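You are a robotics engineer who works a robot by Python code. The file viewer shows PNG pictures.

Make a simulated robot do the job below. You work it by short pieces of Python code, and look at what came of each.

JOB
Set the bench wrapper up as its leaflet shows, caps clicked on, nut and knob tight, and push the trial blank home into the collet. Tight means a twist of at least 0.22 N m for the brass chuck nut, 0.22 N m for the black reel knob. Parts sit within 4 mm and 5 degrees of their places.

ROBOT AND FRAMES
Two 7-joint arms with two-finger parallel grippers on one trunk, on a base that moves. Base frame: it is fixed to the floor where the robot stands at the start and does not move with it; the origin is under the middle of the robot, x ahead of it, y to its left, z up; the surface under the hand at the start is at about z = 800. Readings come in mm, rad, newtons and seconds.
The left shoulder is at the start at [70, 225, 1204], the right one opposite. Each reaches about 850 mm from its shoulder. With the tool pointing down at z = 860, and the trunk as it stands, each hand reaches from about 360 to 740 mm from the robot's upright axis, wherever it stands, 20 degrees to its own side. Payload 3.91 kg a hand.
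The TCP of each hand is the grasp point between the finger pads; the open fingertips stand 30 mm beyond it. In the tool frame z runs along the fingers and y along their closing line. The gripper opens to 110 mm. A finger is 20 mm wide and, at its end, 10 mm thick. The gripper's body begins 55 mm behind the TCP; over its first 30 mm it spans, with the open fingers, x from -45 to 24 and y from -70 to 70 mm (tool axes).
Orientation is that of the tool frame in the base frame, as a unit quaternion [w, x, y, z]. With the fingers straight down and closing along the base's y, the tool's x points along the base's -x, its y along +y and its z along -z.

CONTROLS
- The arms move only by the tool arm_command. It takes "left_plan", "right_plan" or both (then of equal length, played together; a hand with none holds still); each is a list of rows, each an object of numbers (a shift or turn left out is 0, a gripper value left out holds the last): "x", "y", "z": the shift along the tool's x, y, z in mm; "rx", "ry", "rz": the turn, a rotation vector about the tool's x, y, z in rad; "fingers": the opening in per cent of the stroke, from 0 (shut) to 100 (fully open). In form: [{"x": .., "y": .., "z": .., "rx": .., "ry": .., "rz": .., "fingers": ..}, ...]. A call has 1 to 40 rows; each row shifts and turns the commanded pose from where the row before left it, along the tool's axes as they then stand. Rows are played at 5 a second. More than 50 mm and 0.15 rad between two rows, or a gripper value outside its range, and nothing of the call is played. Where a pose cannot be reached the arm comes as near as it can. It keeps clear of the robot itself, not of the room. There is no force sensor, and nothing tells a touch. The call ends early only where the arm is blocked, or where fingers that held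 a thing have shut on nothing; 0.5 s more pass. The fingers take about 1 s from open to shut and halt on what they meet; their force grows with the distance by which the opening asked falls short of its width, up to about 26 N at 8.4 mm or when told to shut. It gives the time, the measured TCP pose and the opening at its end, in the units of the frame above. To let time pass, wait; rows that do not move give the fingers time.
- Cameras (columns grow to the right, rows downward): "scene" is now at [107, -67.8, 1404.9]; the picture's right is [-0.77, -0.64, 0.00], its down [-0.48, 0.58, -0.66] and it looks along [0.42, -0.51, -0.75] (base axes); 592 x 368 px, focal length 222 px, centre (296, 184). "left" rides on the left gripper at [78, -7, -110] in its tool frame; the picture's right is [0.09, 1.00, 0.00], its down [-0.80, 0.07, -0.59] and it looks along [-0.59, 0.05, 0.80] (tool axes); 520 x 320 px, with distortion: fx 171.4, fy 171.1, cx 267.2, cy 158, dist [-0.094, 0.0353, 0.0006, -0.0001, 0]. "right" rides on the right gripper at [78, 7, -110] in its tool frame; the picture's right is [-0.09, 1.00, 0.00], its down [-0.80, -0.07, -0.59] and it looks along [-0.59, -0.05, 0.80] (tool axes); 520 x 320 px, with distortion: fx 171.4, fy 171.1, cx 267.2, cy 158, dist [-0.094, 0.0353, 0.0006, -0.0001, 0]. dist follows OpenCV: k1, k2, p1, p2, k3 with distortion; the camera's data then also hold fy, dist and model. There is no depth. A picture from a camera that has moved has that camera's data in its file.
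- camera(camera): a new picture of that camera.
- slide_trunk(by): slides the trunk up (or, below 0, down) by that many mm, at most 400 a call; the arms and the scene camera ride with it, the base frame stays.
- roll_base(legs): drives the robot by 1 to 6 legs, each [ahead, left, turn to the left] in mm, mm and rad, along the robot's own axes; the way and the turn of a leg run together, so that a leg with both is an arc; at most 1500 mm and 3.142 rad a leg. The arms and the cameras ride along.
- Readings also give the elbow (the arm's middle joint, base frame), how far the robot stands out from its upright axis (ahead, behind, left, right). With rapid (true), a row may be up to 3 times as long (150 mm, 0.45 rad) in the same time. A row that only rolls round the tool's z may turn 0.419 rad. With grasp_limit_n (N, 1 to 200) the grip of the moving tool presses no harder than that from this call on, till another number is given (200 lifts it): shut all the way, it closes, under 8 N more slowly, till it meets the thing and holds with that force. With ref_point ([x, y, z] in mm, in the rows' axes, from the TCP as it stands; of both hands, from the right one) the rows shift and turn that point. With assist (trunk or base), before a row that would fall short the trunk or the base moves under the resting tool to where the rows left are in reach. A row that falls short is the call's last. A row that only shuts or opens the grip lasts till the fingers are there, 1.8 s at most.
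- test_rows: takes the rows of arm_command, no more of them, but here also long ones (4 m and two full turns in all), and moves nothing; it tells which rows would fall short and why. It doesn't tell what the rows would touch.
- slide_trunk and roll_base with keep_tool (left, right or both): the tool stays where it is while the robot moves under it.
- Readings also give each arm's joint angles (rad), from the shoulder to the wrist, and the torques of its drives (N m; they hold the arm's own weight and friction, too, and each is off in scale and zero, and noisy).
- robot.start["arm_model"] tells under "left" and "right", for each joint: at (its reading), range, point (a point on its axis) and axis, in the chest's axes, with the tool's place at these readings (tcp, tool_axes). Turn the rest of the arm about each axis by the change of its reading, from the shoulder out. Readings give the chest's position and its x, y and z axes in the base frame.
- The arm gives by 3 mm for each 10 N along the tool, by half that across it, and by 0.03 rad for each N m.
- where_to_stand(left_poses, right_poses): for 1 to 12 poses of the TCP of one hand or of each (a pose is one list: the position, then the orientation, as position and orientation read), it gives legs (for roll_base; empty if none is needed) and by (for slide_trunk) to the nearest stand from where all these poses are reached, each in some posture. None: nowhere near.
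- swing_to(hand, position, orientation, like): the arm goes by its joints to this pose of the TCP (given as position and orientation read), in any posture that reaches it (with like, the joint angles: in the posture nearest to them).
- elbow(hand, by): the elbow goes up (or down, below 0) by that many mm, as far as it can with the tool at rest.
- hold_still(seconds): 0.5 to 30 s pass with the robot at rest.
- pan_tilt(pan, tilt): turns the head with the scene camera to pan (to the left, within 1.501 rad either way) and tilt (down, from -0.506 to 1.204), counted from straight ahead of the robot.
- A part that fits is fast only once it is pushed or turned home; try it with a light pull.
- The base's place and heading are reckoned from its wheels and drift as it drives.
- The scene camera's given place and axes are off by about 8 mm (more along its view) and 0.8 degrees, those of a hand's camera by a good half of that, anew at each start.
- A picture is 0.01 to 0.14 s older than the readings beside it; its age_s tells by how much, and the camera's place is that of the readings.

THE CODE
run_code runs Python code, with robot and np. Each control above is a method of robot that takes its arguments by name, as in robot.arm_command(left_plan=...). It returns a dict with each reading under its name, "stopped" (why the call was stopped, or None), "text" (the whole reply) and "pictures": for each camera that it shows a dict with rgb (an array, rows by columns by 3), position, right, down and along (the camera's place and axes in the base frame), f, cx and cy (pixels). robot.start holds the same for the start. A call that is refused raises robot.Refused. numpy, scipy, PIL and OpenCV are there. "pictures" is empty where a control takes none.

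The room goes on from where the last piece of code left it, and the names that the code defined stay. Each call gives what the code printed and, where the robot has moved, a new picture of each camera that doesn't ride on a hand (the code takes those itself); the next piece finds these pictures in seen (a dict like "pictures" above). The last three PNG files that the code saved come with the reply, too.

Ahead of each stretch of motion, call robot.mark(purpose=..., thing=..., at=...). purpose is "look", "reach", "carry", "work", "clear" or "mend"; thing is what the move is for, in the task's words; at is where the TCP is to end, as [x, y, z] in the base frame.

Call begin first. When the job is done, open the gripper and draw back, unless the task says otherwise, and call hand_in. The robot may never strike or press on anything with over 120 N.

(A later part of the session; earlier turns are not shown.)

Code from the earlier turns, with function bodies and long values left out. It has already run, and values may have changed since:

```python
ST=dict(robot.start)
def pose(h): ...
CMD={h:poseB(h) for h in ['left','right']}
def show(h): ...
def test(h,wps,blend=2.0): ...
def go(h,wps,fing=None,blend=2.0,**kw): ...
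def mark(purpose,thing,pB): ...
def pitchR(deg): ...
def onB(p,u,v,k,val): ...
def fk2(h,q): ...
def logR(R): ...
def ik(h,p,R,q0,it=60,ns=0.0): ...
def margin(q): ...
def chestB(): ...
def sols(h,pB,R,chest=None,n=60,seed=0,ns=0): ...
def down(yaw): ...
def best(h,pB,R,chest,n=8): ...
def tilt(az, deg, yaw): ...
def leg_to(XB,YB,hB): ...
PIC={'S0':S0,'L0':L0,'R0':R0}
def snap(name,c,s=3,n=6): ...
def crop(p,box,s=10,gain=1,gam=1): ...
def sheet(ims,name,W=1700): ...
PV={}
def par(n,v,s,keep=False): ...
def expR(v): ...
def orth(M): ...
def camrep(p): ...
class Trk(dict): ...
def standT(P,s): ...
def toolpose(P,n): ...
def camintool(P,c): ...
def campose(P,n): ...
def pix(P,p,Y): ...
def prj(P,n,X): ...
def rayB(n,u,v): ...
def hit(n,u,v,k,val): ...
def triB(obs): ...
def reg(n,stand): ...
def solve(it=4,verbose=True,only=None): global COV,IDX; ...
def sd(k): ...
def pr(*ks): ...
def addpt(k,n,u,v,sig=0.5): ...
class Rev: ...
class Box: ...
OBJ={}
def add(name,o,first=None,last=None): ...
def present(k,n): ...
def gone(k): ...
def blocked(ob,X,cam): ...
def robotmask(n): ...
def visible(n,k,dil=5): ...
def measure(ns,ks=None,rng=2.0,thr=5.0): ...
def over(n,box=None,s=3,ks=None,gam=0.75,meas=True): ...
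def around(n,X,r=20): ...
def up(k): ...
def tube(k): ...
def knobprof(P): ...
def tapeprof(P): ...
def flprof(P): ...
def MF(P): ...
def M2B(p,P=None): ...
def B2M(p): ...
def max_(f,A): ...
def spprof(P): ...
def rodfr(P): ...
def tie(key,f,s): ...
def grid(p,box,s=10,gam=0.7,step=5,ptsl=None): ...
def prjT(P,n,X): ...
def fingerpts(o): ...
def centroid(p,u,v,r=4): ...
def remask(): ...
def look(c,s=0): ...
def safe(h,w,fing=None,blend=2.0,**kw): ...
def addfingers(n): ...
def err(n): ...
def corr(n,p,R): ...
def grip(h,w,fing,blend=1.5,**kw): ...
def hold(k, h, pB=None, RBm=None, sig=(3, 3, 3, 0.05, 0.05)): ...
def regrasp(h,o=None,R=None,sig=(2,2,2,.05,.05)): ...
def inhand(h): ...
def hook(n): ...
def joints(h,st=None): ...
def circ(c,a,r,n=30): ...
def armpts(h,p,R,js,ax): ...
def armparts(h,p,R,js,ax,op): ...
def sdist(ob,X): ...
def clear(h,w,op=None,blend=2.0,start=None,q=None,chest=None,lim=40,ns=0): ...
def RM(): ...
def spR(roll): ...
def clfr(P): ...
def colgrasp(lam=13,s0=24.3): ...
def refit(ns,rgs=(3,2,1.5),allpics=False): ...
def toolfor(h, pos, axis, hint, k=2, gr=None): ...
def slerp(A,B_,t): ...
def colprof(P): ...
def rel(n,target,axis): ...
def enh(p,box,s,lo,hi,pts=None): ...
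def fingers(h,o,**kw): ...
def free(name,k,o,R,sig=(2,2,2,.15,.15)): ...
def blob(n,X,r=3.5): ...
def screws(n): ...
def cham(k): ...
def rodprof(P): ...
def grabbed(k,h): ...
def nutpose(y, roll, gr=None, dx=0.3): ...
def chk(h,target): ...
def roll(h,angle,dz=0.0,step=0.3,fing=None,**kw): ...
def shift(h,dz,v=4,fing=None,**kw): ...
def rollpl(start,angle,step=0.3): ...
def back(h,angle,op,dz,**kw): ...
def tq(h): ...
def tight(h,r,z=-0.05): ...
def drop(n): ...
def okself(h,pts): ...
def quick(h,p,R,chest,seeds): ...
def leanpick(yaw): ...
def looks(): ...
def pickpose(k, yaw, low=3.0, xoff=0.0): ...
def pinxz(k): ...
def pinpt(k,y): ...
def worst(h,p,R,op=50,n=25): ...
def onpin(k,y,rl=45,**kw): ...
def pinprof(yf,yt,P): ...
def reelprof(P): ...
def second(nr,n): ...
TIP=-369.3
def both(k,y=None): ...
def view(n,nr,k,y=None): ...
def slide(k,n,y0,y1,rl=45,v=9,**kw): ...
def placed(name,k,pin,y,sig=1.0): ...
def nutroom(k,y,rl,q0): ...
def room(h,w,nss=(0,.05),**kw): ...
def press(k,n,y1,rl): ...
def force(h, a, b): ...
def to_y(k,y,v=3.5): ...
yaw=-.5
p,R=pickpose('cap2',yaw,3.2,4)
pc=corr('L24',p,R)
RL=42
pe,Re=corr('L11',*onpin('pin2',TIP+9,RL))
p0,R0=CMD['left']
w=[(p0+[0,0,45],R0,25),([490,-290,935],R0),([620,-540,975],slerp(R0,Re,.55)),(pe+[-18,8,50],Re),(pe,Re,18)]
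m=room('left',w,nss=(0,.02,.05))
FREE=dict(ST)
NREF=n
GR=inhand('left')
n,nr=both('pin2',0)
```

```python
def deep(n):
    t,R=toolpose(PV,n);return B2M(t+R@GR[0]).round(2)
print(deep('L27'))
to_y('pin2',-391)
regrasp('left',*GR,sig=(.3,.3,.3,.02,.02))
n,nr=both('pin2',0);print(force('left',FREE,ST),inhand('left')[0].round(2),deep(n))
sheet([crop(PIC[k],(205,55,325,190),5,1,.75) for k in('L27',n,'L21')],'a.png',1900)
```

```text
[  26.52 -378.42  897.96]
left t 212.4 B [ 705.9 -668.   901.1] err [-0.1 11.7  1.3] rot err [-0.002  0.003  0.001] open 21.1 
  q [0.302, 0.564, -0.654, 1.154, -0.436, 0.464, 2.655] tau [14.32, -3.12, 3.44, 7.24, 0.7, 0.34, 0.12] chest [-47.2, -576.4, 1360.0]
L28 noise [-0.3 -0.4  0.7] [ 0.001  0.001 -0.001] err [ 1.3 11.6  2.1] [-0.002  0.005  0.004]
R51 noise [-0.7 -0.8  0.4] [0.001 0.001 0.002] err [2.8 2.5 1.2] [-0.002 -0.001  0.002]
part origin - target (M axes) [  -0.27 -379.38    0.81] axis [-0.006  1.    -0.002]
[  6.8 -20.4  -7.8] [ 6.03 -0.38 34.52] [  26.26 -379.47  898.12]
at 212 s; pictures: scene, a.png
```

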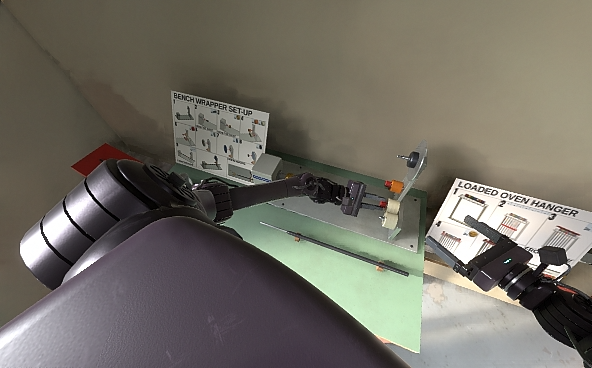

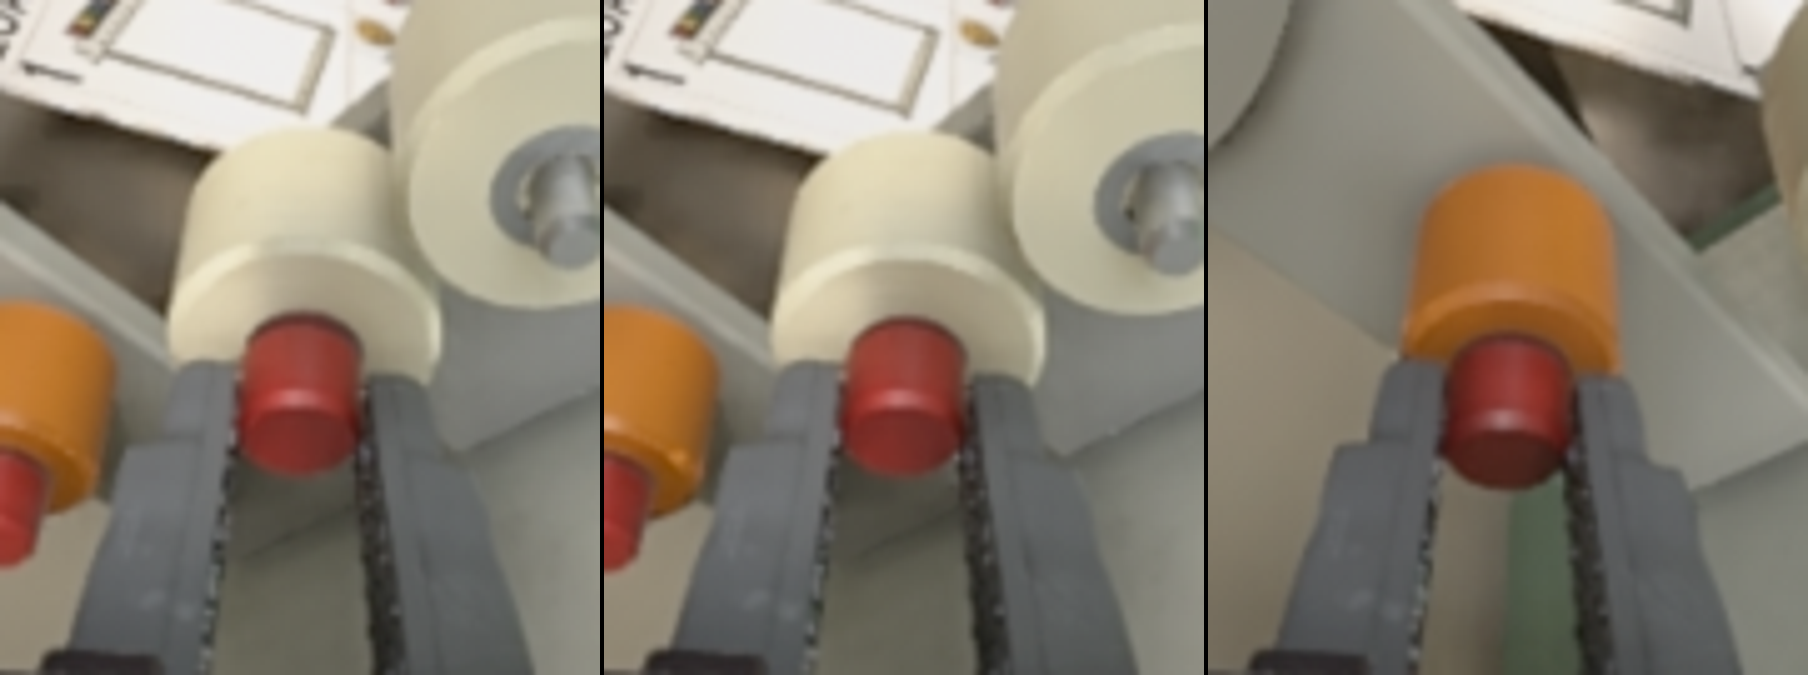

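```python
mark('work','second red cap (light pull to check the click)',corr(NREF,*onpin('pin2',-379.5,RL,gr=GR))[0])
to_y('pin2',-374.7,v=5)
n,nr=both('pin2',0);print(force('left',FREE,ST),inhand('left')[0].round(2),deep(n))
```

```text
left t 213.5 B [ 705.9 -668.1  901.2] err [-0.3 -4.6  1.3] rot err [ 0.001  0.005 -0.003] open 21.1 
  q [0.288, 0.576, -0.644, 1.171, -0.44, 0.468, 2.656] tau [10.31, 7.56, 6.2, 4.35, 0.73, 0.92, 0.12] chest [-46.8, -582.8, 1359.7]
L29 noise [-0.6  0.3  0.6] [ 0.001  0.001 -0.   ] err [ 1.2 -4.8  2.1] [-0.     0.006  0.001]
R52 noise [ 0.9 -0.8  0.3] [-0.    -0.    -0.001] err [ 2.9 -2.5  0.1] [0.002 0.001 0.   ]
part origin - target (M axes) [  -0.3  -379.43    0.91] axis [-0.008  1.     0.001]
[-1.3  4.9  1.2] [ 6.08 -0.45 34.4 ] [  26.24 -379.61  898.1 ]
at 214 s; pictures: scene
```

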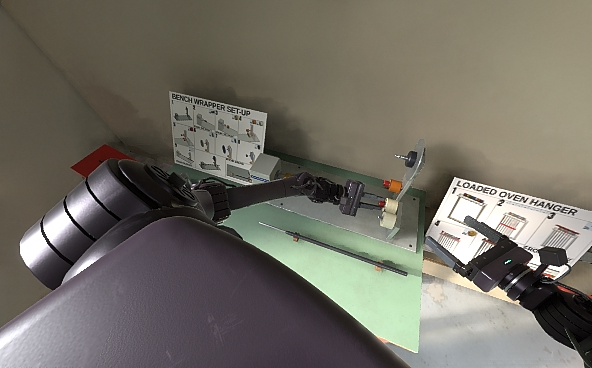

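```python
placed('cap2P','cap2','pin2',-379.5,0.4)
p0,R0=CMD['left']
for yaw in(-.4,0,.4):
    p,R=pickpose('cap1',yaw,3,4);pre=corr('L24',p-R[:,2]*32,R)
    w=[(p0+[0,18,2],R0,12),(p0+[-25,26,55],R0,30),([600,-520,975],slerp(R0,R,.45)),([500,-260,935],slerp(R0,R,.85)),(pre[0]-R[:,2]*35,R),(*pre,25)]
    print(yaw,room('left',w,nss=(0,.02),op=36));test('left',w)
```

```text
27 rows; end q [-0.5   1.51 -1.65  1.15  0.96  0.2   1.87] least margin (np.float64(0.27), 4, 7) 
   {'fing-cap2P': (8.3, 0), 'fing-white2P': (14.4, 0), 'fing-pin2': (14.8, 0), 'fing-white1P': (18.0, 0), 'fing-cap1': (20.3, 26), 'body-plate': (21.2, 0), 'fing-pin1': (25.8, 2), 'fing-knob': (28.6, 26)}
27 rows; end q [-0.99  0.54  1.09  1.08 -1.16 -0.    0.1 ] least margin (np.float64(0.02), 16, 1) 
   {'fing-cap2P': (8.3, 0), 'fing-white2P': (14.4, 0), 'fing-pin2': (14.8, 0), 'fing-white1P': (18.0, 0), 'fing-cap1': (20.3, 26), 'body-plate': (21.2, 0), 'fing-pin1': (25.8, 2), 'fing-knob': (28.6, 26), 'wrist-nut2': (28.8, 1)}
-0.4 21.2
27 every row is in reach
27 rows; end q [-0.57  1.58 -1.54  1.34  0.86  0.02  2.14] least margin (np.float64(0.26), 4, 7) 
   {'fing-cap2P': (8.3, 0), 'fing-white2P': (14.2, 0), 'fing-pin2': (14.8, 0), 'fing-white1P': (17.9, 0), 'fing-cap1': (20.2, 26), 'body-plate': (21.2, 0), 'fing-pin1': (26.3, 2)}
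27 rows; end q [-0.96  0.37  1.16  1.28 -1.07 -0.18  0.47] least margin (np.float64(0.02), 16, 1) 
   {'fing-cap2P': (8.3, 0), 'fing-white2P': (14.2, 0), 'fing-pin2': (14.8, 0), 'fing-white1P': (17.9, 0), 'fing-cap1': (20.2, 26), 'body-plate': (21.2, 0), 'fing-pin1': (26.3, 2), 'wrist-nut2': (28.9, 1)}
0 21.2
27 every row is in reach
26 rows; end q [-0.63  1.65 -1.42  1.49  0.71 -0.14  2.46] least margin (np.float64(0.06), 11, 7) 
   {'fing-cap2P': (8.3, 0), 'fing-white2P': (14.3, 0), 'fing-pin2': (14.8, 0), 'fing-white1P': (18.0, 0), 'fing-cap1': (20.2, 25), 'body-plate': (21.2, 0), 'fing-pin1': (26.0, 2)}
26 rows; end q [-0.93  0.26  1.16  1.45 -0.96 -0.35  0.84] least margin (np.float64(0.02), 16, 1) 
   {'fing-cap2P': (8.3, 0), 'fing-white2P': (14.3, 0), 'fing-pin2': (14.8, 0), 'fing-white1P': (18.0, 0), 'fing-cap1': (20.2, 25), 'body-plate': (21.2, 0), 'fing-pin1': (26.0, 2), 'wrist-nut2': (28.9, 1)}
0.4 21.2
26 every row is in reach
at 214 s; pictures: scene
```

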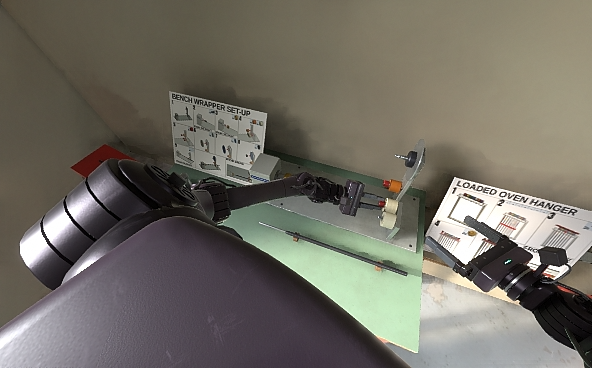

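```python
yaw=-.2
p,R=pickpose('cap1',yaw,3,4);pre=corr('L24',p-R[:,2]*32,R)
w=[(p0+[0,18,2],R0,12),(p0+[-25,26,55],R0,30),([600,-520,975],slerp(R0,R,.45)),([500,-260,935],slerp(R0,R,.85)),(pre[0]-R[:,2]*35,R),(*pre,25)]
mark('clear','second red cap',p0+[0,18,2])
fingers('left',36,quiet=True)
mark('reach','third red cap',p)
r=safe('left',w)
n=look('left');screws(n);nr=look('right');screws(nr);refit([n,nr]);pr('cap1_xy','y_cap2P','knob_xy','knob','tape','tape_xy')
sheet([over(n,None,3),over(nr,around(nr,pinpt('pin2',-375),28),6)],'a.png',1950)
```

```text
left t 220.7 B [394.9  31.5 866.6] err [-0.2 -0.   2.9] rot err [0.001 0.006 0.003] open 36.1 
  q [-0.452, 1.56, -1.672, 1.265, 0.904, 0.113, 1.997] tau [-3.21, 16.18, -3.3, -2.92, 0.62, -0.17, 0.13] chest [-47.2, -578.8, 1361.4]
L30 noise [ 0.3 -1.7  0.3] [-0.001  0.001 -0.   ] err [-0.8 -2.5  2.4] [-0.001  0.007  0.006]
R53 noise [ 0.6 -0.2 -0.7] [-0.001  0.     0.002] err [3.  0.5 0.8] [-0.     0.     0.002]
cap1_xy [411.05  27.79] +- [0.27 0.29]
y_cap2P [  -0.14 -379.45   -0.73] +- [0.35 0.38 0.4 ]
knob_xy [438.43  92.61] +- [0.29 0.33]
knob [17.18 19.49 11.24  8.    3.77] +- [0.13 0.07 0.16 1.   0.15]
tape [10.58 17.84 55.03 25.11] +- [0.12 0.09 0.07 0.1 ]
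tape_xy [568.63  64.42] +- [0.27 0.31]
at 221 s; pictures: scene, a.png
```

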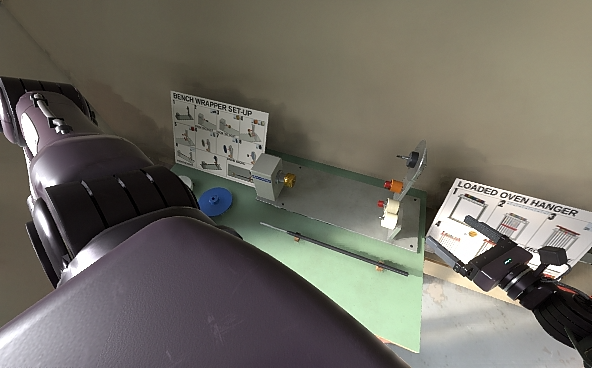

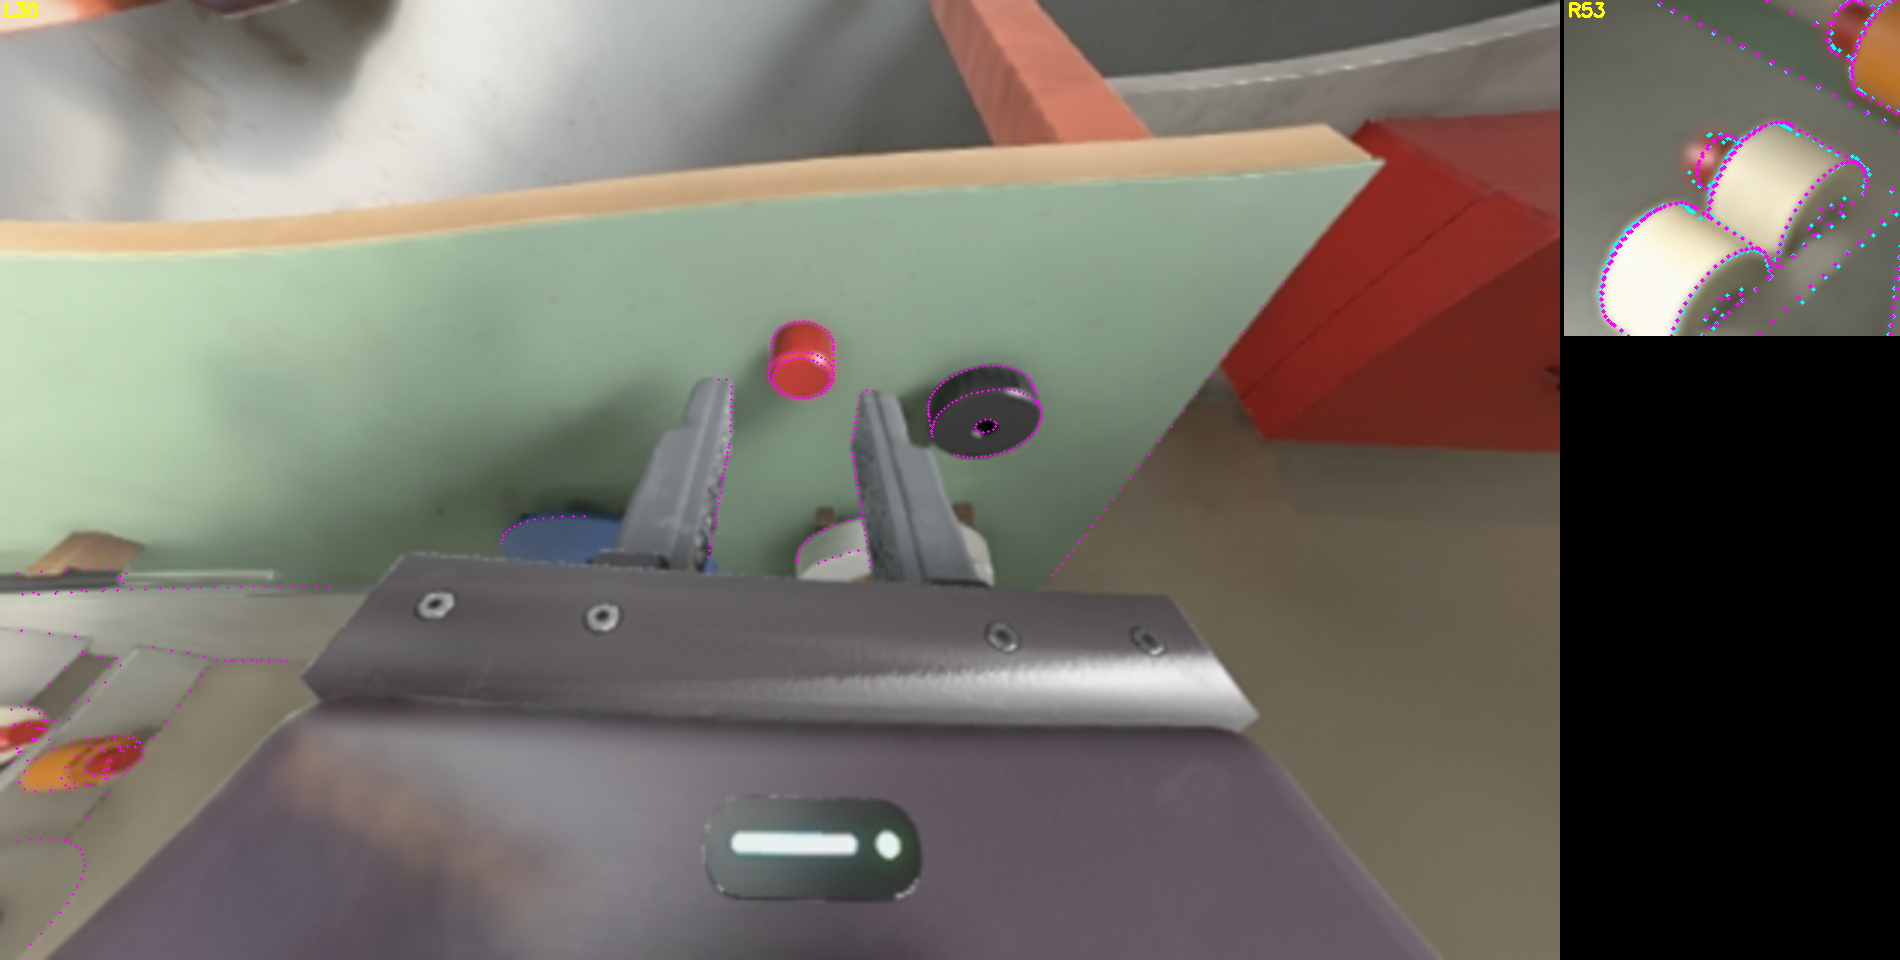

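```python
p,R=pickpose('cap1',yaw,3.0,4);pc=corr('L30',p,R)
mark('reach','third red cap',pc[0])
grip('left',[(*pc,14)],0)
n=grabbed('cap1','left')
sheet([over(n,(205,75,385,195),7)],'a.png',1900)
RL=22
pe,Re=corr('L15',*onpin('pin1',TIP+9,RL));p0,R0=CMD['left']
w=[(p0+[0,0,45],R0,25),([480,-260,930],slerp(R0,Re,.1)),([580,-540,965],slerp(R0,Re,.6)),(pe+[-18,8,40],Re),(pe,Re,18)]
print(pe);m=room('left',w,nss=(0,.02,.05));print(m)
```

```text
left t 222.5 B [406.7  31.6 836.1] err [0.9 0.  2.7] rot err [-0.002  0.003 -0.005] open 20.8 
  q [-0.421, 1.475, -1.637, 1.162, 0.845, 0.136, 1.993] tau [-3.4, 15.91, -2.8, -3.25, 0.7, -0.2, 0.12] chest [-47.2, -578.8, 1361.4]
L31 noise [ 0.1 -0.6 -0.3] [-0.001  0.001 -0.001] err [-0.4 -2.5  1.7] [-0.005  0.003  0.001]
in hand [ 6.39 -0.22 33.91] [-0.345 -0.002 -0.939]
[ 654.084 -648.941  897.2  ]
25 rows; end q [ 0.16  0.68 -0.82  1.32 -0.04  0.54  2.47] least margin (np.float64(0.28), 10, 4) 
   {'part-table': (4.6, 0), 'fing-table': (7.1, 0), 'part-pin1': (9.1, 24), 'body-plate': (12.4, 24), 'fing-pin1': (13.2, 24), 'body-table': (22.0, 24), 'part-white1P': (22.5, 24), 'fing-white1P': (24.8, 24), 'fing-cap2P': (25.4, 24), 'fing-knob': (26.7, 0), 'part-white2P': (27.1, 24), 'part-cap2P': (29.5, 24)}
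25 rows; end q [ 0.14  0.65 -0.76  1.32 -0.1   0.54  2.43] least margin (np.float64(0.28), 10, 4) 
   {'part-table': (4.6, 0), 'fing-table': (7.1, 0), 'part-pin1': (9.1, 24), 'body-plate': (12.4, 24), 'fing-pin1': (13.2, 24), 'body-table': (22.0, 24), 'part-white1P': (22.5, 24), 'fing-white1P': (24.8, 24), 'fing-cap2P': (25.4, 24), 'fing-knob': (26.7, 0), 'part-white2P': (27.1, 24), 'part-cap2P': (29.5, 24)}
25 rows; end q [ 0.1   0.62 -0.66  1.32 -0.2   0.53  2.35] least margin (np.float64(0.28), 10, 4) 
   {'part-table': (4.6, 0), 'fing-table': (7.1, 0), 'part-pin1': (9.1, 24), 'body-plate': (12.4, 24), 'fing-pin1': (13.2, 24), 'body-table': (22.0, 24), 'part-white1P': (22.5, 24), 'fing-white1P': (24.8, 24), 'fing-cap2P': (25.4, 24), 'fing-knob': (26.7, 0), 'part-white2P': (27.1, 24), 'part-cap2P': (29.5, 24)}
12.4
at 223 s; pictures: scene, a.png
```

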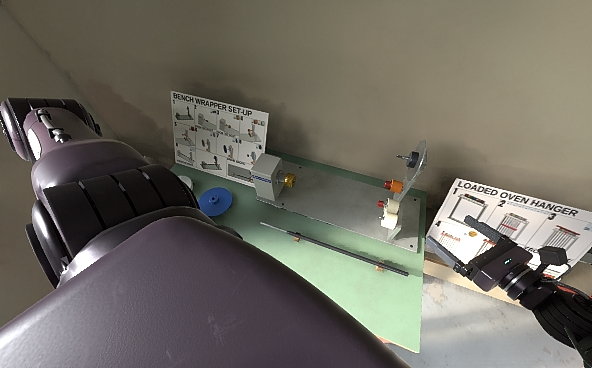

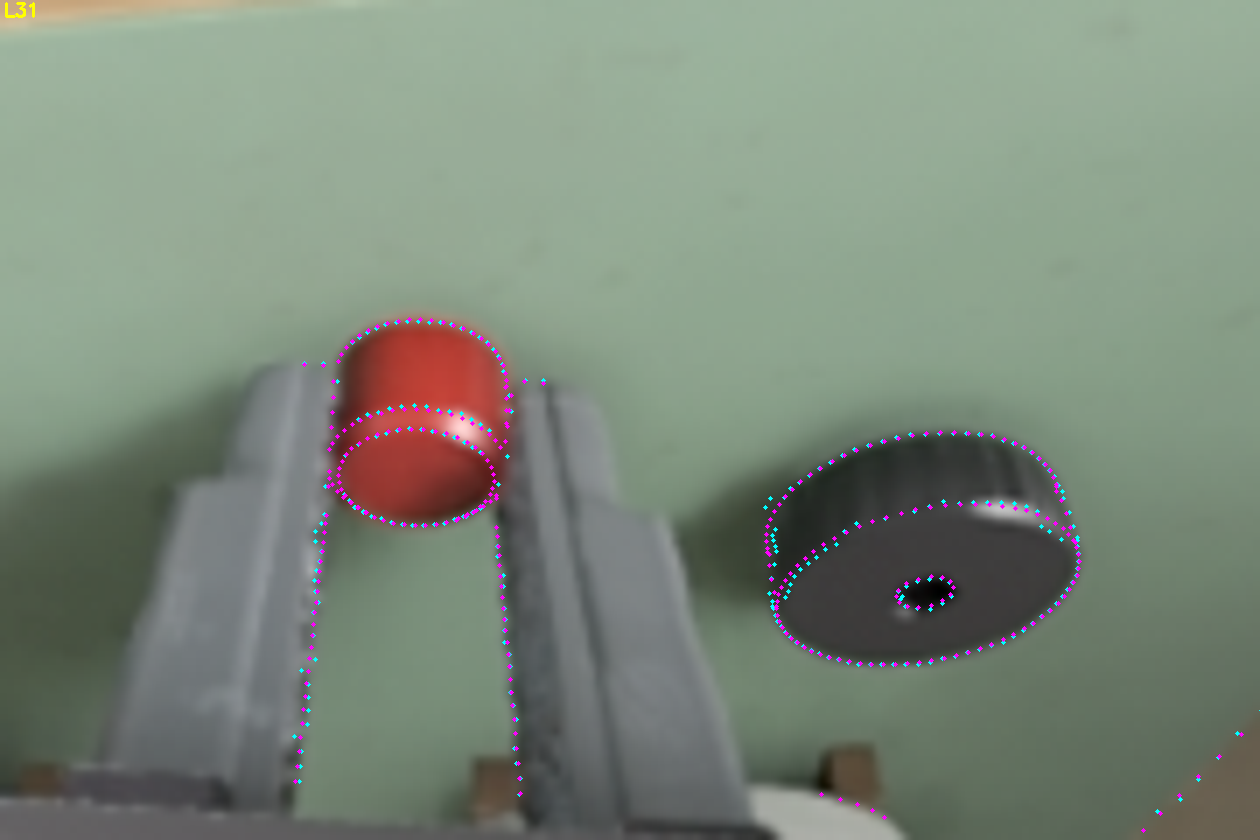

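```python
mark('carry','third red cap to the front steady pin',pe)
r=safe('left',w)
n,nr=both('pin1');view(n,nr,'pin1');print(inhand('left')[0].round(2),inhand('left')[1][:,2].round(3))
```

```text
left t 228.5 B [ 653.2 -647.9  896.6] err [-0.9  1.1 -0.6] rot err [-0.003  0.001 -0.004] open 20.8 
  q [0.141, 0.675, -0.792, 1.333, -0.059, 0.546, 2.457] tau [9.34, 5.23, 5.6, 5.36, 0.92, 0.82, 0.2] chest [-46.9, -580.6, 1361.5]
L32 noise [-0.4  0.3  0.7] [0.002 0.001 0.001] err [ 0.8 -0.6  0.9] [-0.002  0.001  0.001]
R54 noise [-0.1 -0.2 -0. ] [-0.001 -0.    -0.001] err [ 2.8 -0.1  0.5] [-0.  0.  0.]
part origin - target (M axes) [ 0.94  8.34 -1.12] axis [ 0.002  1.    -0.004]
[ 6.35 -0.17 34.04] [-0.344 -0.003 -0.939]
at 229 s; pictures: scene, b.png
```

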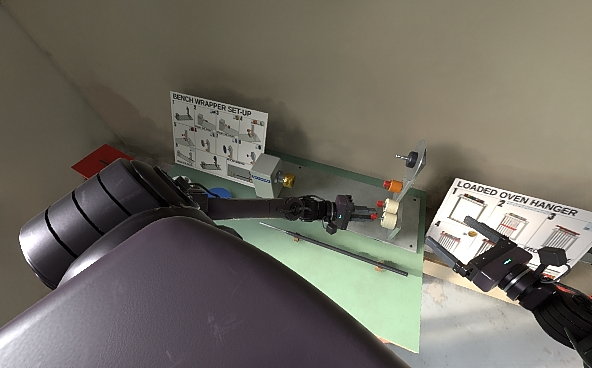

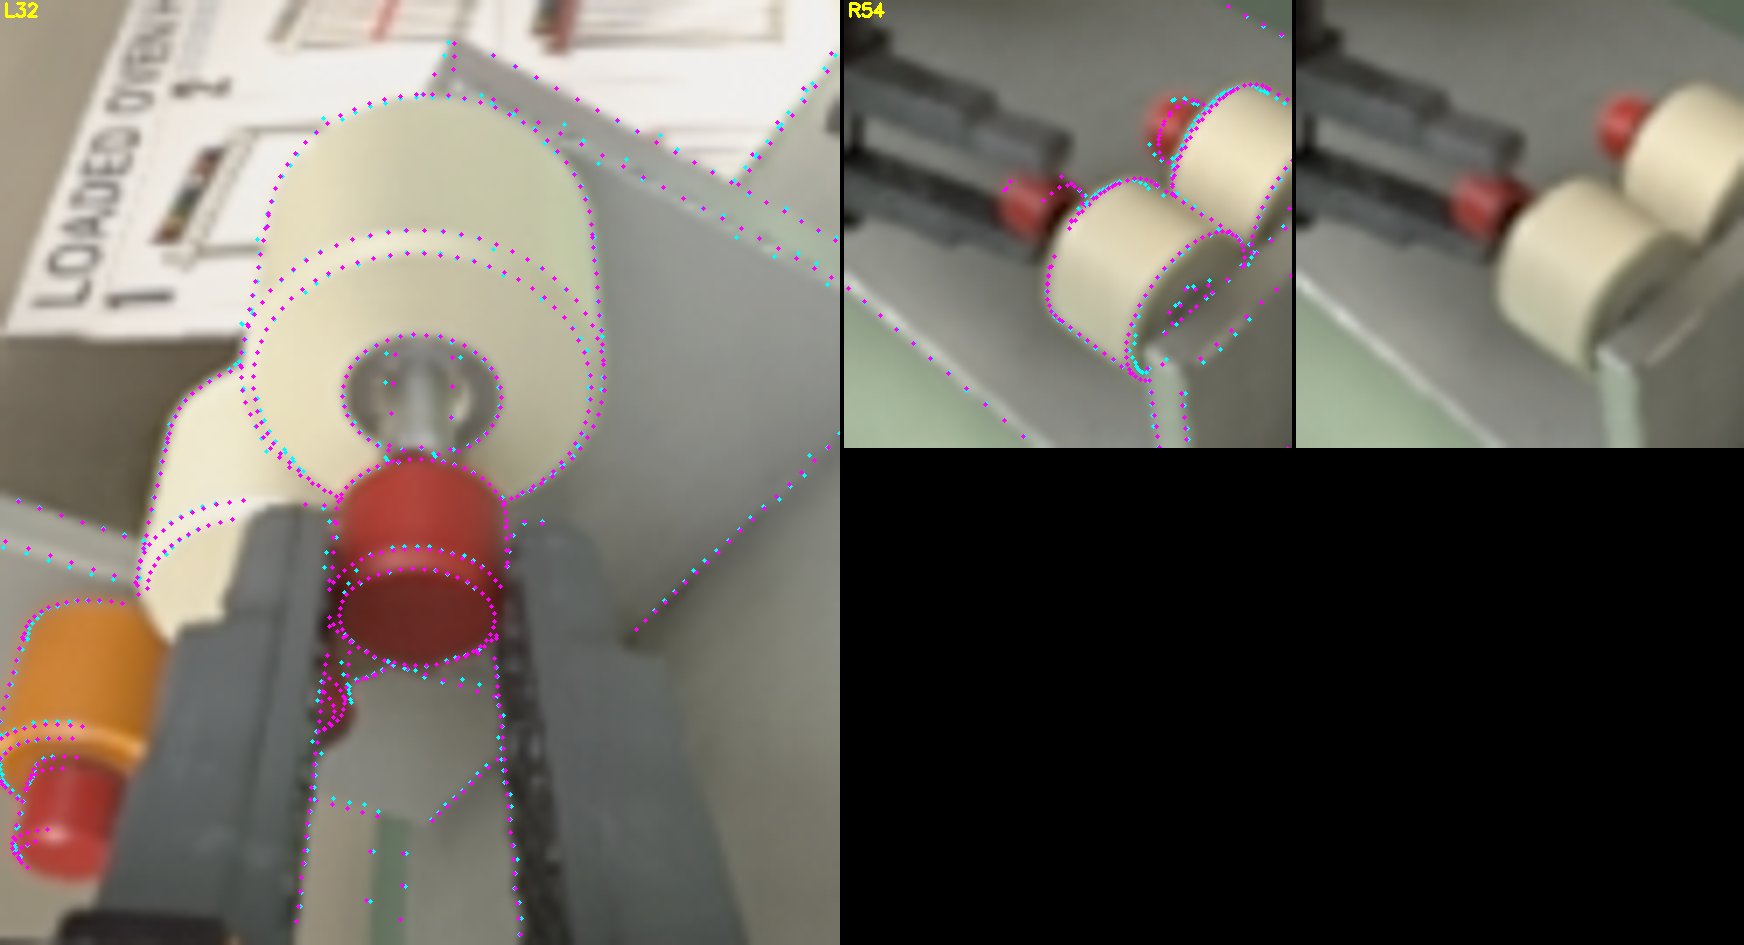

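```python
FREE=dict(ST);NREF=n;GR=inhand('left')
mark('work','press the third red cap home on the front steady pin',corr(NREF,*onpin('pin1',-379.5,RL,gr=GR))[0])
press('pin1',NREF,-391,RL)
regrasp('left',*GR,sig=(.3,.3,.3,.02,.02))
n,nr=both('pin1',0);print(force('left',FREE,ST),inhand('left')[0].round(2),deep(n))
b=around(nr,pinpt('pin2',-375),42)
sheet([over(n,(205,55,325,190),5),over(nr,b,7,meas=False),crop(PIC[nr],b,7,1,.75)],'b.png',1900)
```

```text
left t 230.8 B [ 651.1 -667.6  900.1] err [-1.8 11.4  1.6] rot err [-0.    -0.002  0.002] open 20.8 
  q [0.162, 0.634, -0.799, 1.332, -0.07, 0.49, 2.443] tau [13.77, -2.82, 4.62, 7.43, 0.86, 0.29, 0.1] chest [-48.2, -576.1, 1363.0]
L33 noise [-0.1  0.3 -0.1] [ 0.003  0.002 -0.001] err [-0.1 11.4  1.9] [ 0.003 -0.     0.006]
R55 noise [ 0.4  0.  -0.2] [-0.     0.001  0.   ] err [2.5 3.3 1.6] [-0.002 -0.     0.001]
part origin - target (M axes) [  -0.87 -379.06    0.9 ] axis [ 0.001  1.    -0.001]
[  8.2 -21.   -6.3] [ 6.47 -0.17 34.08] [ -27.44 -378.98  898.32]
at 231 s; pictures: scene, b.png
```

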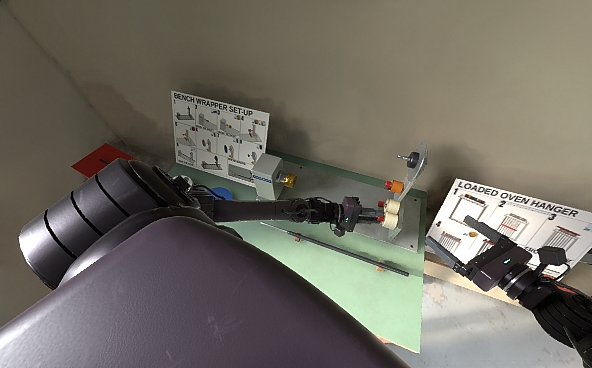

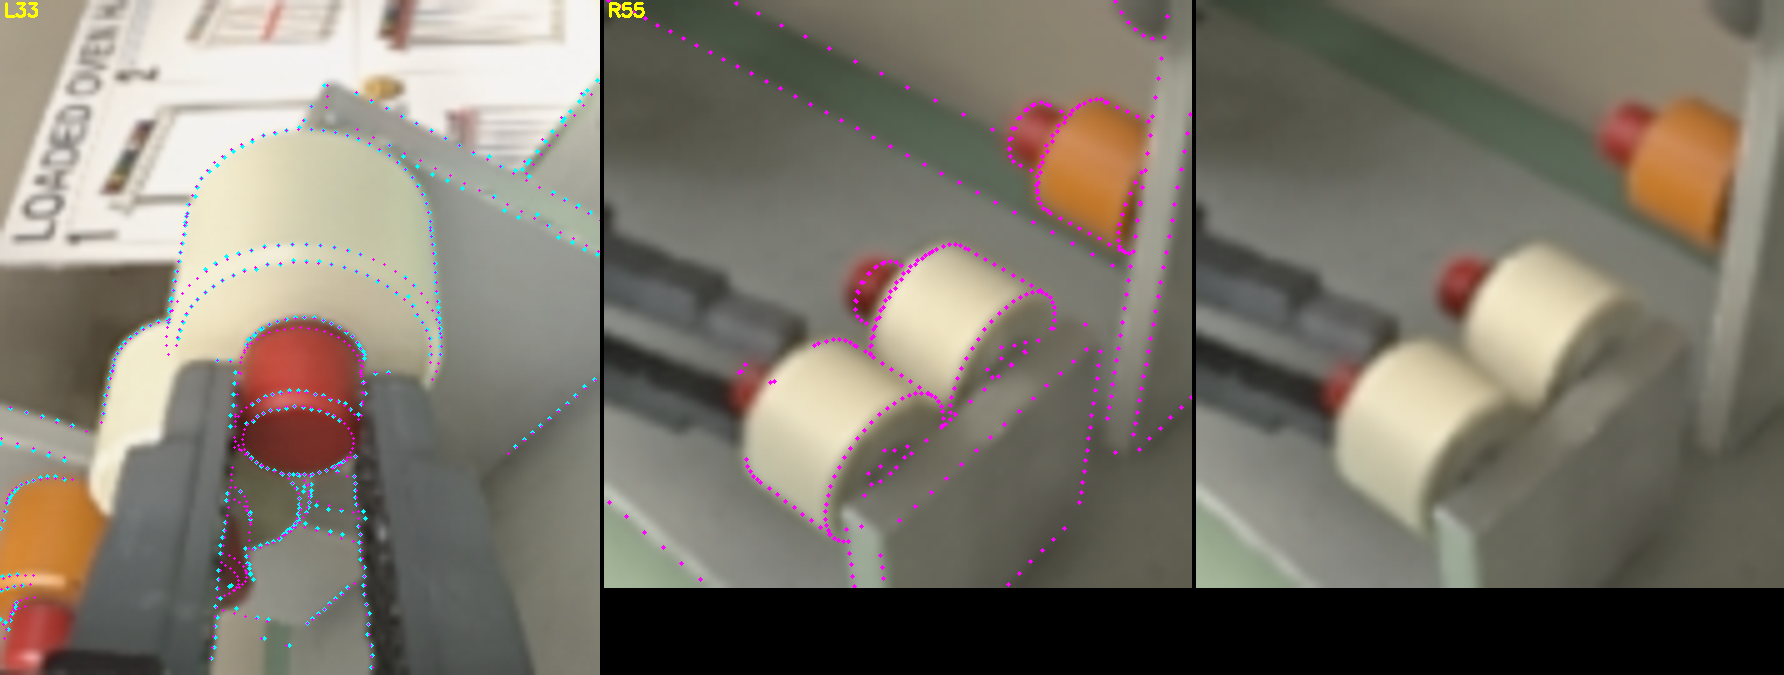

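```python
ims=[]
for k in ['L32','L33']:
    for pin in('pin2','pin3'):
        b=around(k,pinpt(pin,-370),20);ims+=[over(k,b,11,meas=False),crop(PIC[k],b,11,1,.7)]
for k in ['R52','R53','R54','R55']:
    b=around(k,pinpt('pin2',-372),14);ims+=[over(k,b,16,meas=False)]
for k in ['R52','R53','R54','R55']:
    b=around(k,pinpt('pin2',-372),14);ims+=[crop(PIC[k],b,16,1,.7)]
sheet(ims,'a.png',1850);pr('y_cap2P','y_cap3P','cap')
```

```text
y_cap2P [  -0.59 -379.31   -1.12] +- [0.3  0.34 0.25]
y_cap3P [  -0.3  -380.4     0.08] +- [0.16 0.21 0.14]
cap [15.89 10.84  0.    1.58] +- [0.04 0.02 0.   0.02]
at 231 s; pictures: a.png
```

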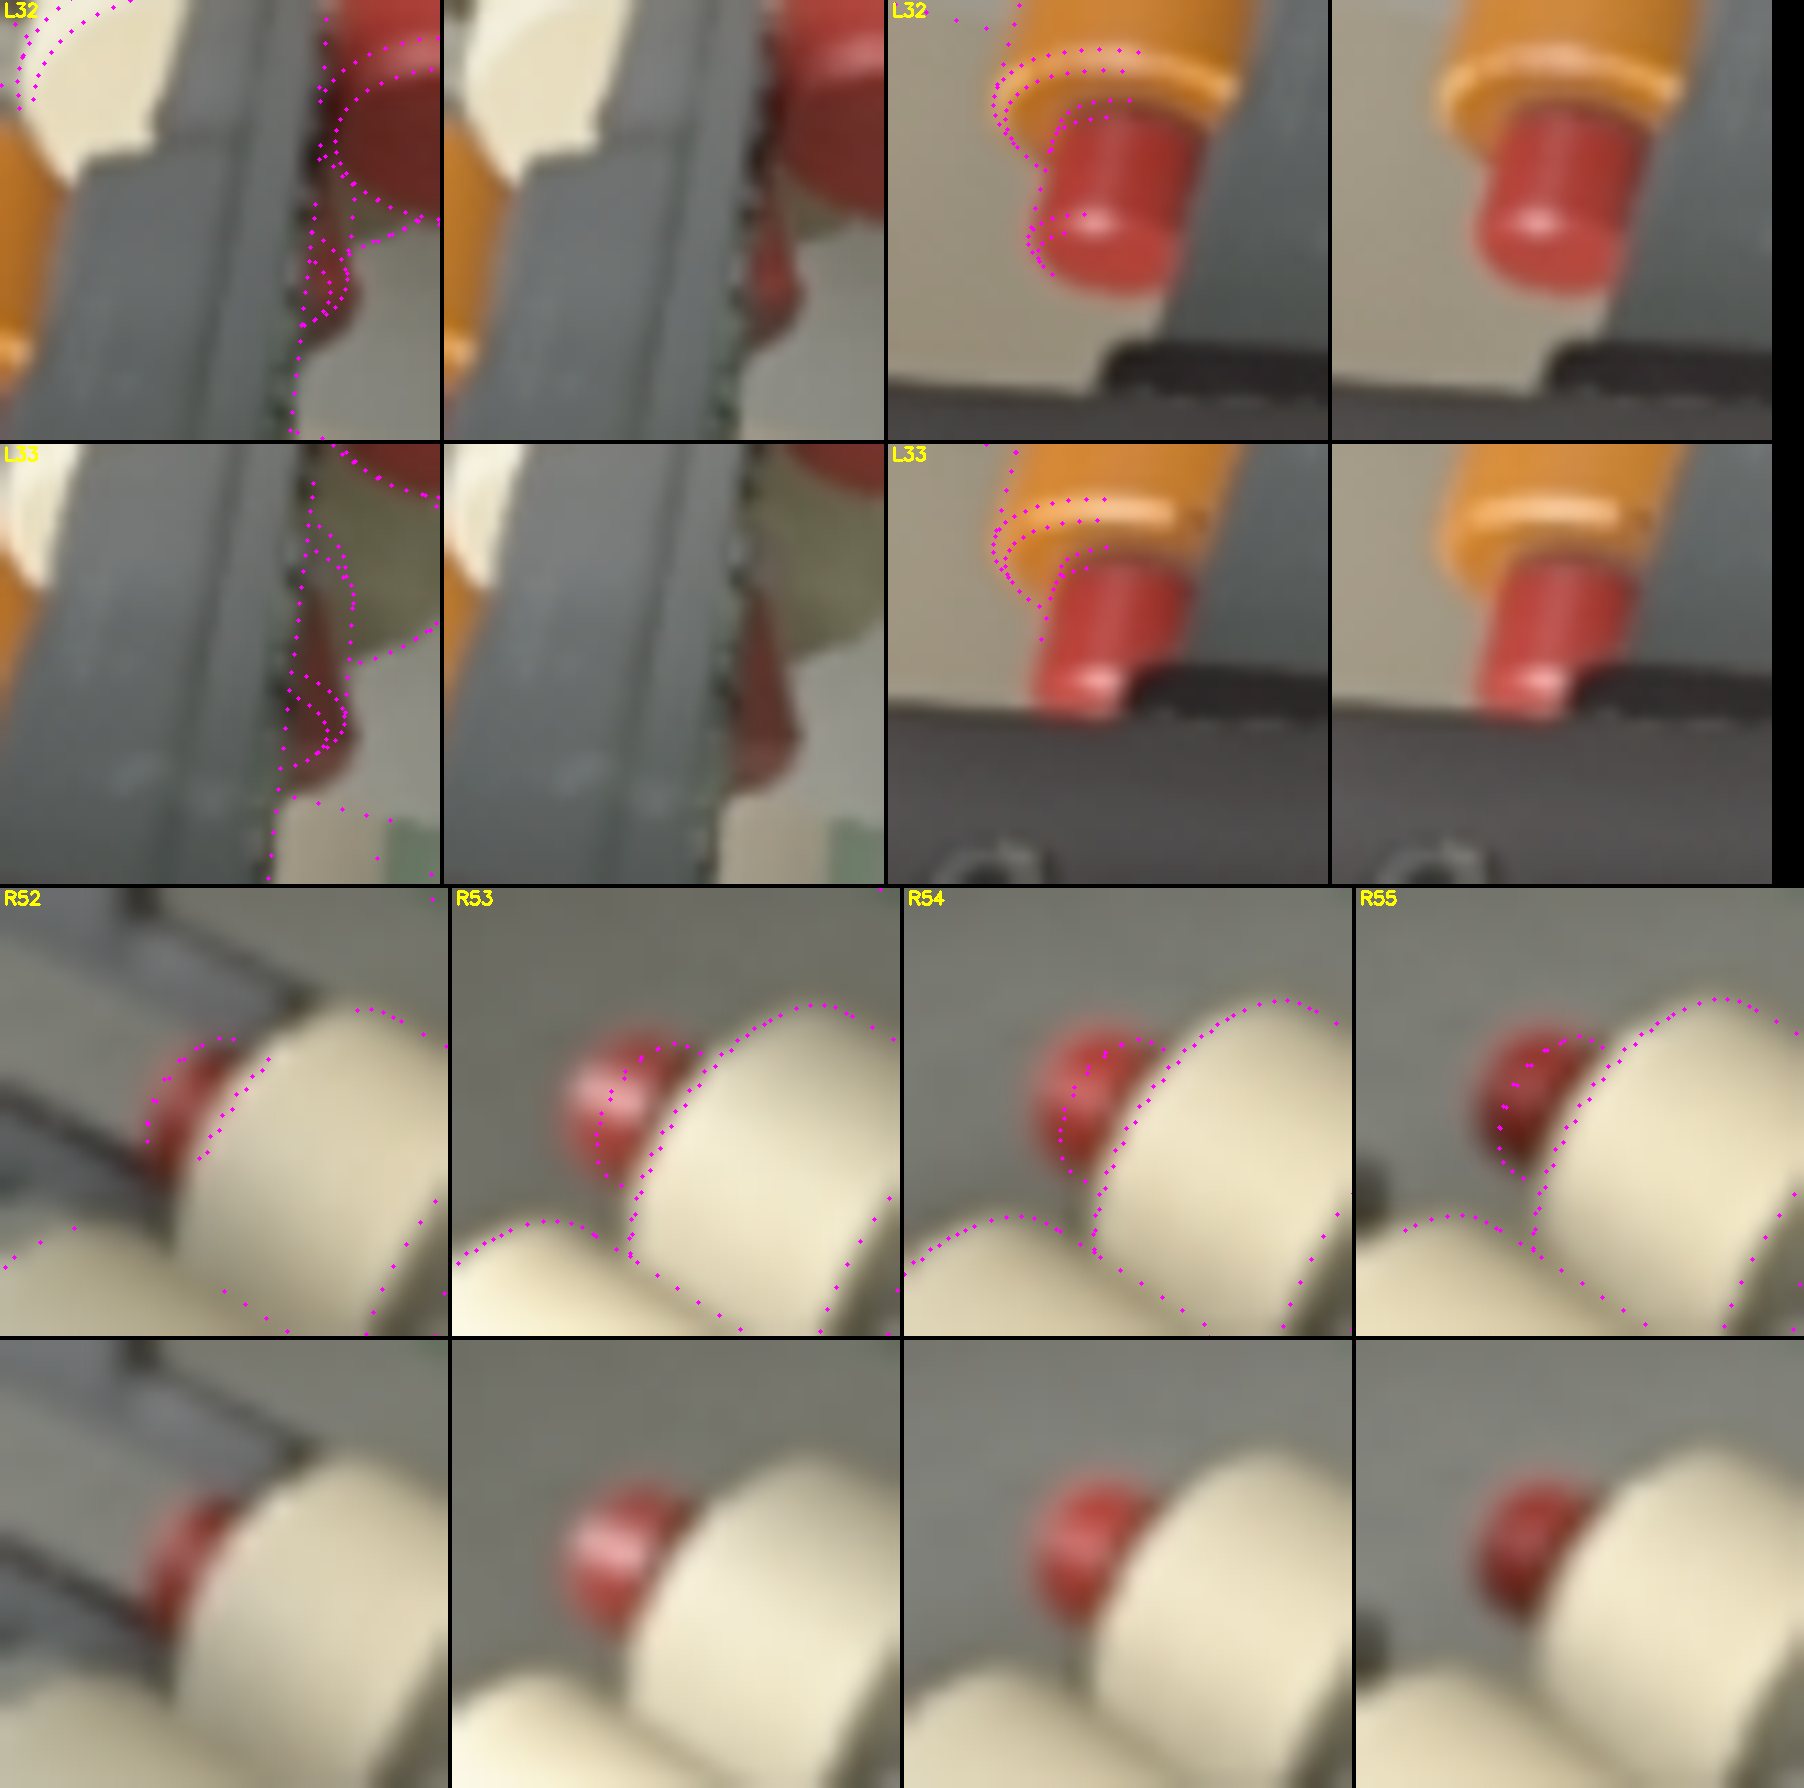

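```python
def ondepth(n,pin,roller):
    # slide the fitted cap along its line of sight until it lies on the pin's axis
    o,R=OBJ['h_'+n].fr(PV);c=campose(PV,n)[0];m=B2M(o+R[:,2]*12);cm=B2M(c);d=m-cm
    out=[]
    for off in([0,0],PV['y_'+roller][[0,2]]):
        t=np.array(pinxz(pin))+off;s=((t-m[[0,2]])@d[[0,2]])/(d[[0,2]]@d[[0,2]]);out.append(round(float(m[1]+s*d[1]-12),2))
    return out,round(out[1]-PV['y_'+roller][1],2)
for n_,pin,ro in [('L20','pin3','orangeP'),('L21','pin3','orangeP'),('L22','pin3','orangeP'),('L23','pin3','orangeP'),('L27','pin2','white2P'),('L28','pin2','white2P'),('L29','pin2','white2P'),('L33','pin1','white1P')]:
    print(n_,ondepth(n_,pin,ro))
pr('y_orangeP','y_white2P','y_white1P','pins','pin3')
ims=[]
for k in ['L26','L27','L28','L29']:
    b=around(k,pinpt('pin3',-376),20);ims+=[over(k,b,11,meas=False),crop(PIC[k],b,11,1,.7)]
sheet(ims,'a.png',1850)
```

```text
L20 ([-380.09, -380.09], np.float64(37.37))
L21 ([-380.12, -380.12], np.float64(37.34))
L22 ([-380.07, -380.08], np.float64(37.38))
L23 ([-380.08, -380.09], np.float64(37.37))
L27 ([-378.95, -378.71], np.float64(38.6))
L28 ([-380.11, -379.87], np.float64(37.44))
L29 ([-380.28, -380.04], np.float64(37.27))
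L33 ([-379.99, -380.03], np.float64(37.07))
y_orangeP [  -0.31 -417.46   -0.32] +- [0.13 0.21 0.13]
y_white2P [  -0.44 -417.31   -0.03] +- [0.05 0.2  0.06]
y_white1P [   0.05 -417.1    -0.01] +- [0.04 0.2  0.06]
pins [  26.66  897.46 -369.34    4.04] +- [0.03 0.14 0.2  0.03]
pin3 [ 102.18  914.74 -369.41] +- [0.13 0.19 0.26]
at 231 s; pictures: a.png
```

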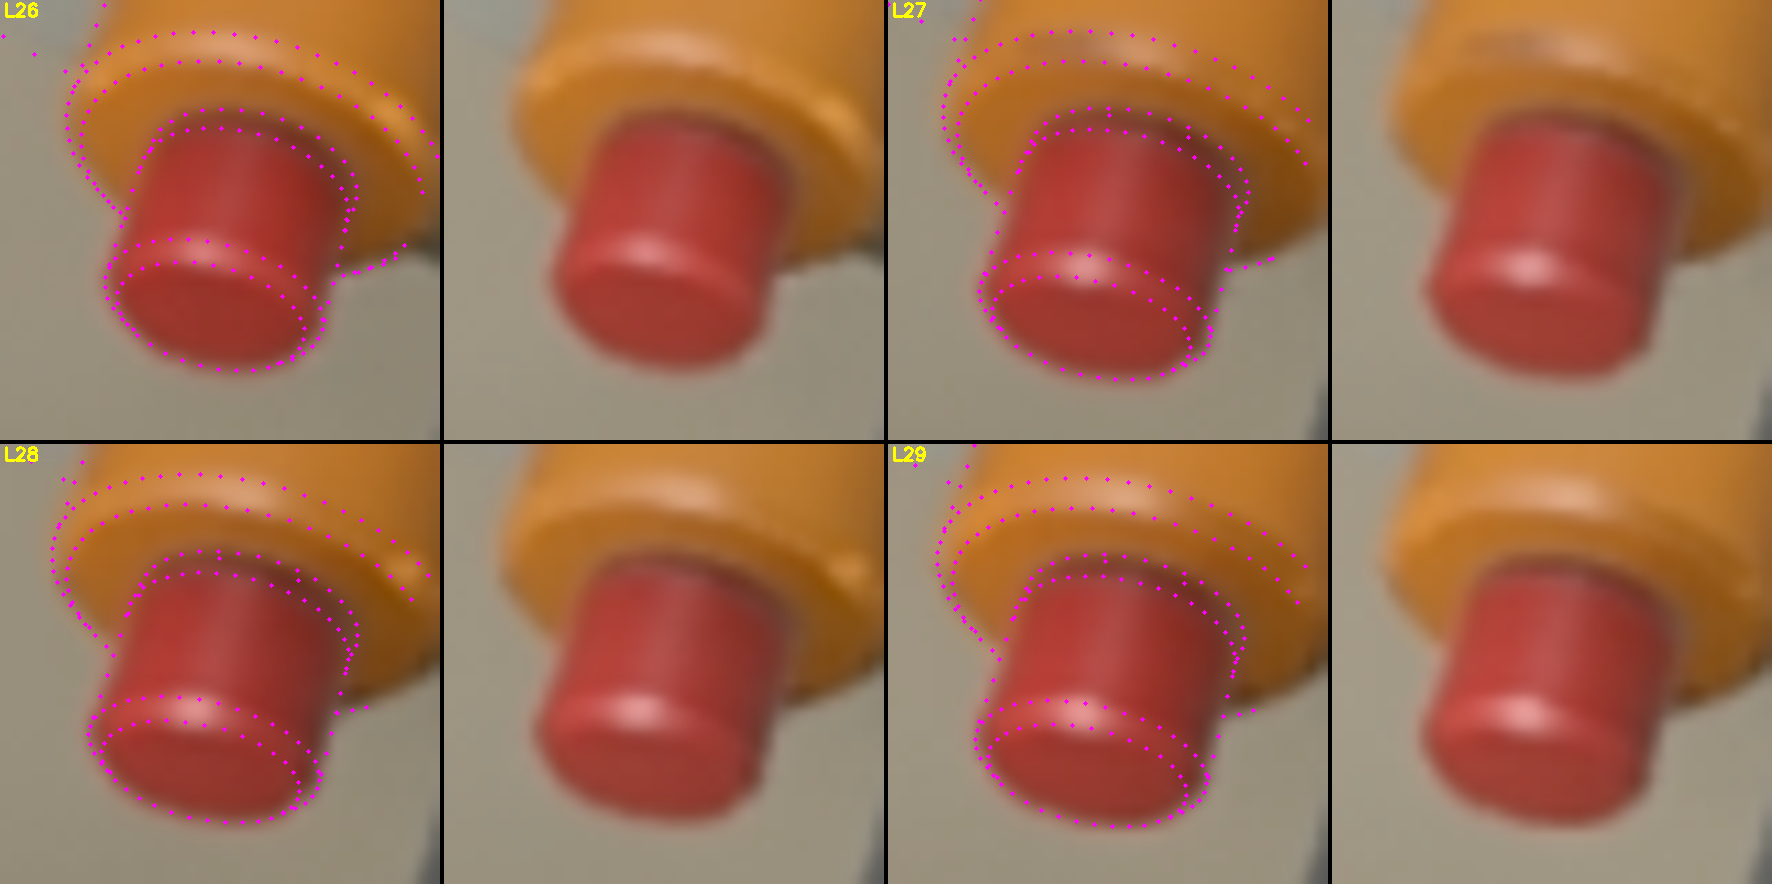

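```python
mark('work','third red cap (light pull to check the click)',corr(NREF,*onpin('pin1',-379,RL,gr=GR))[0])
to_y('pin1',-376,v=5)
n,nr=both('pin1',0);print(force('left',FREE,ST),inhand('left')[0].round(2),deep(n),ondepth(n,'pin1','white1P'))
```

```text
left t 231.8 B [ 651.3 -667.7  900.1] err [-1.7 -3.6  1.6] rot err [ 0.002 -0.     0.   ] open 20.8 
  q [0.152, 0.646, -0.791, 1.34, -0.073, 0.499, 2.445] tau [10.06, 6.52, 7.61, 4.46, 1.84, 0.46, 0.18] chest [-48.1, -582.4, 1361.7]
L34 noise [-0.3  0.2  0.3] [ 0.002  0.001 -0.001] err [-0.1 -3.6  2. ] [0.004 0.001 0.001]
R56 noise [ 0.3  0.1 -0.1] [-0.002 -0.    -0.001] err [ 2.5 -2.1  0.7] [ 0.     0.001 -0.001]
part origin - target (M axes) [  -0.87 -379.13    0.91] axis [ 0.006  1.    -0.002]
[3.6 1.7 0.2] [ 6.53 -0.18 34.04] [ -27.39 -379.08  898.31] ([-380.05, -380.09], np.float64(37.05))
at 232 s; pictures: scene
```

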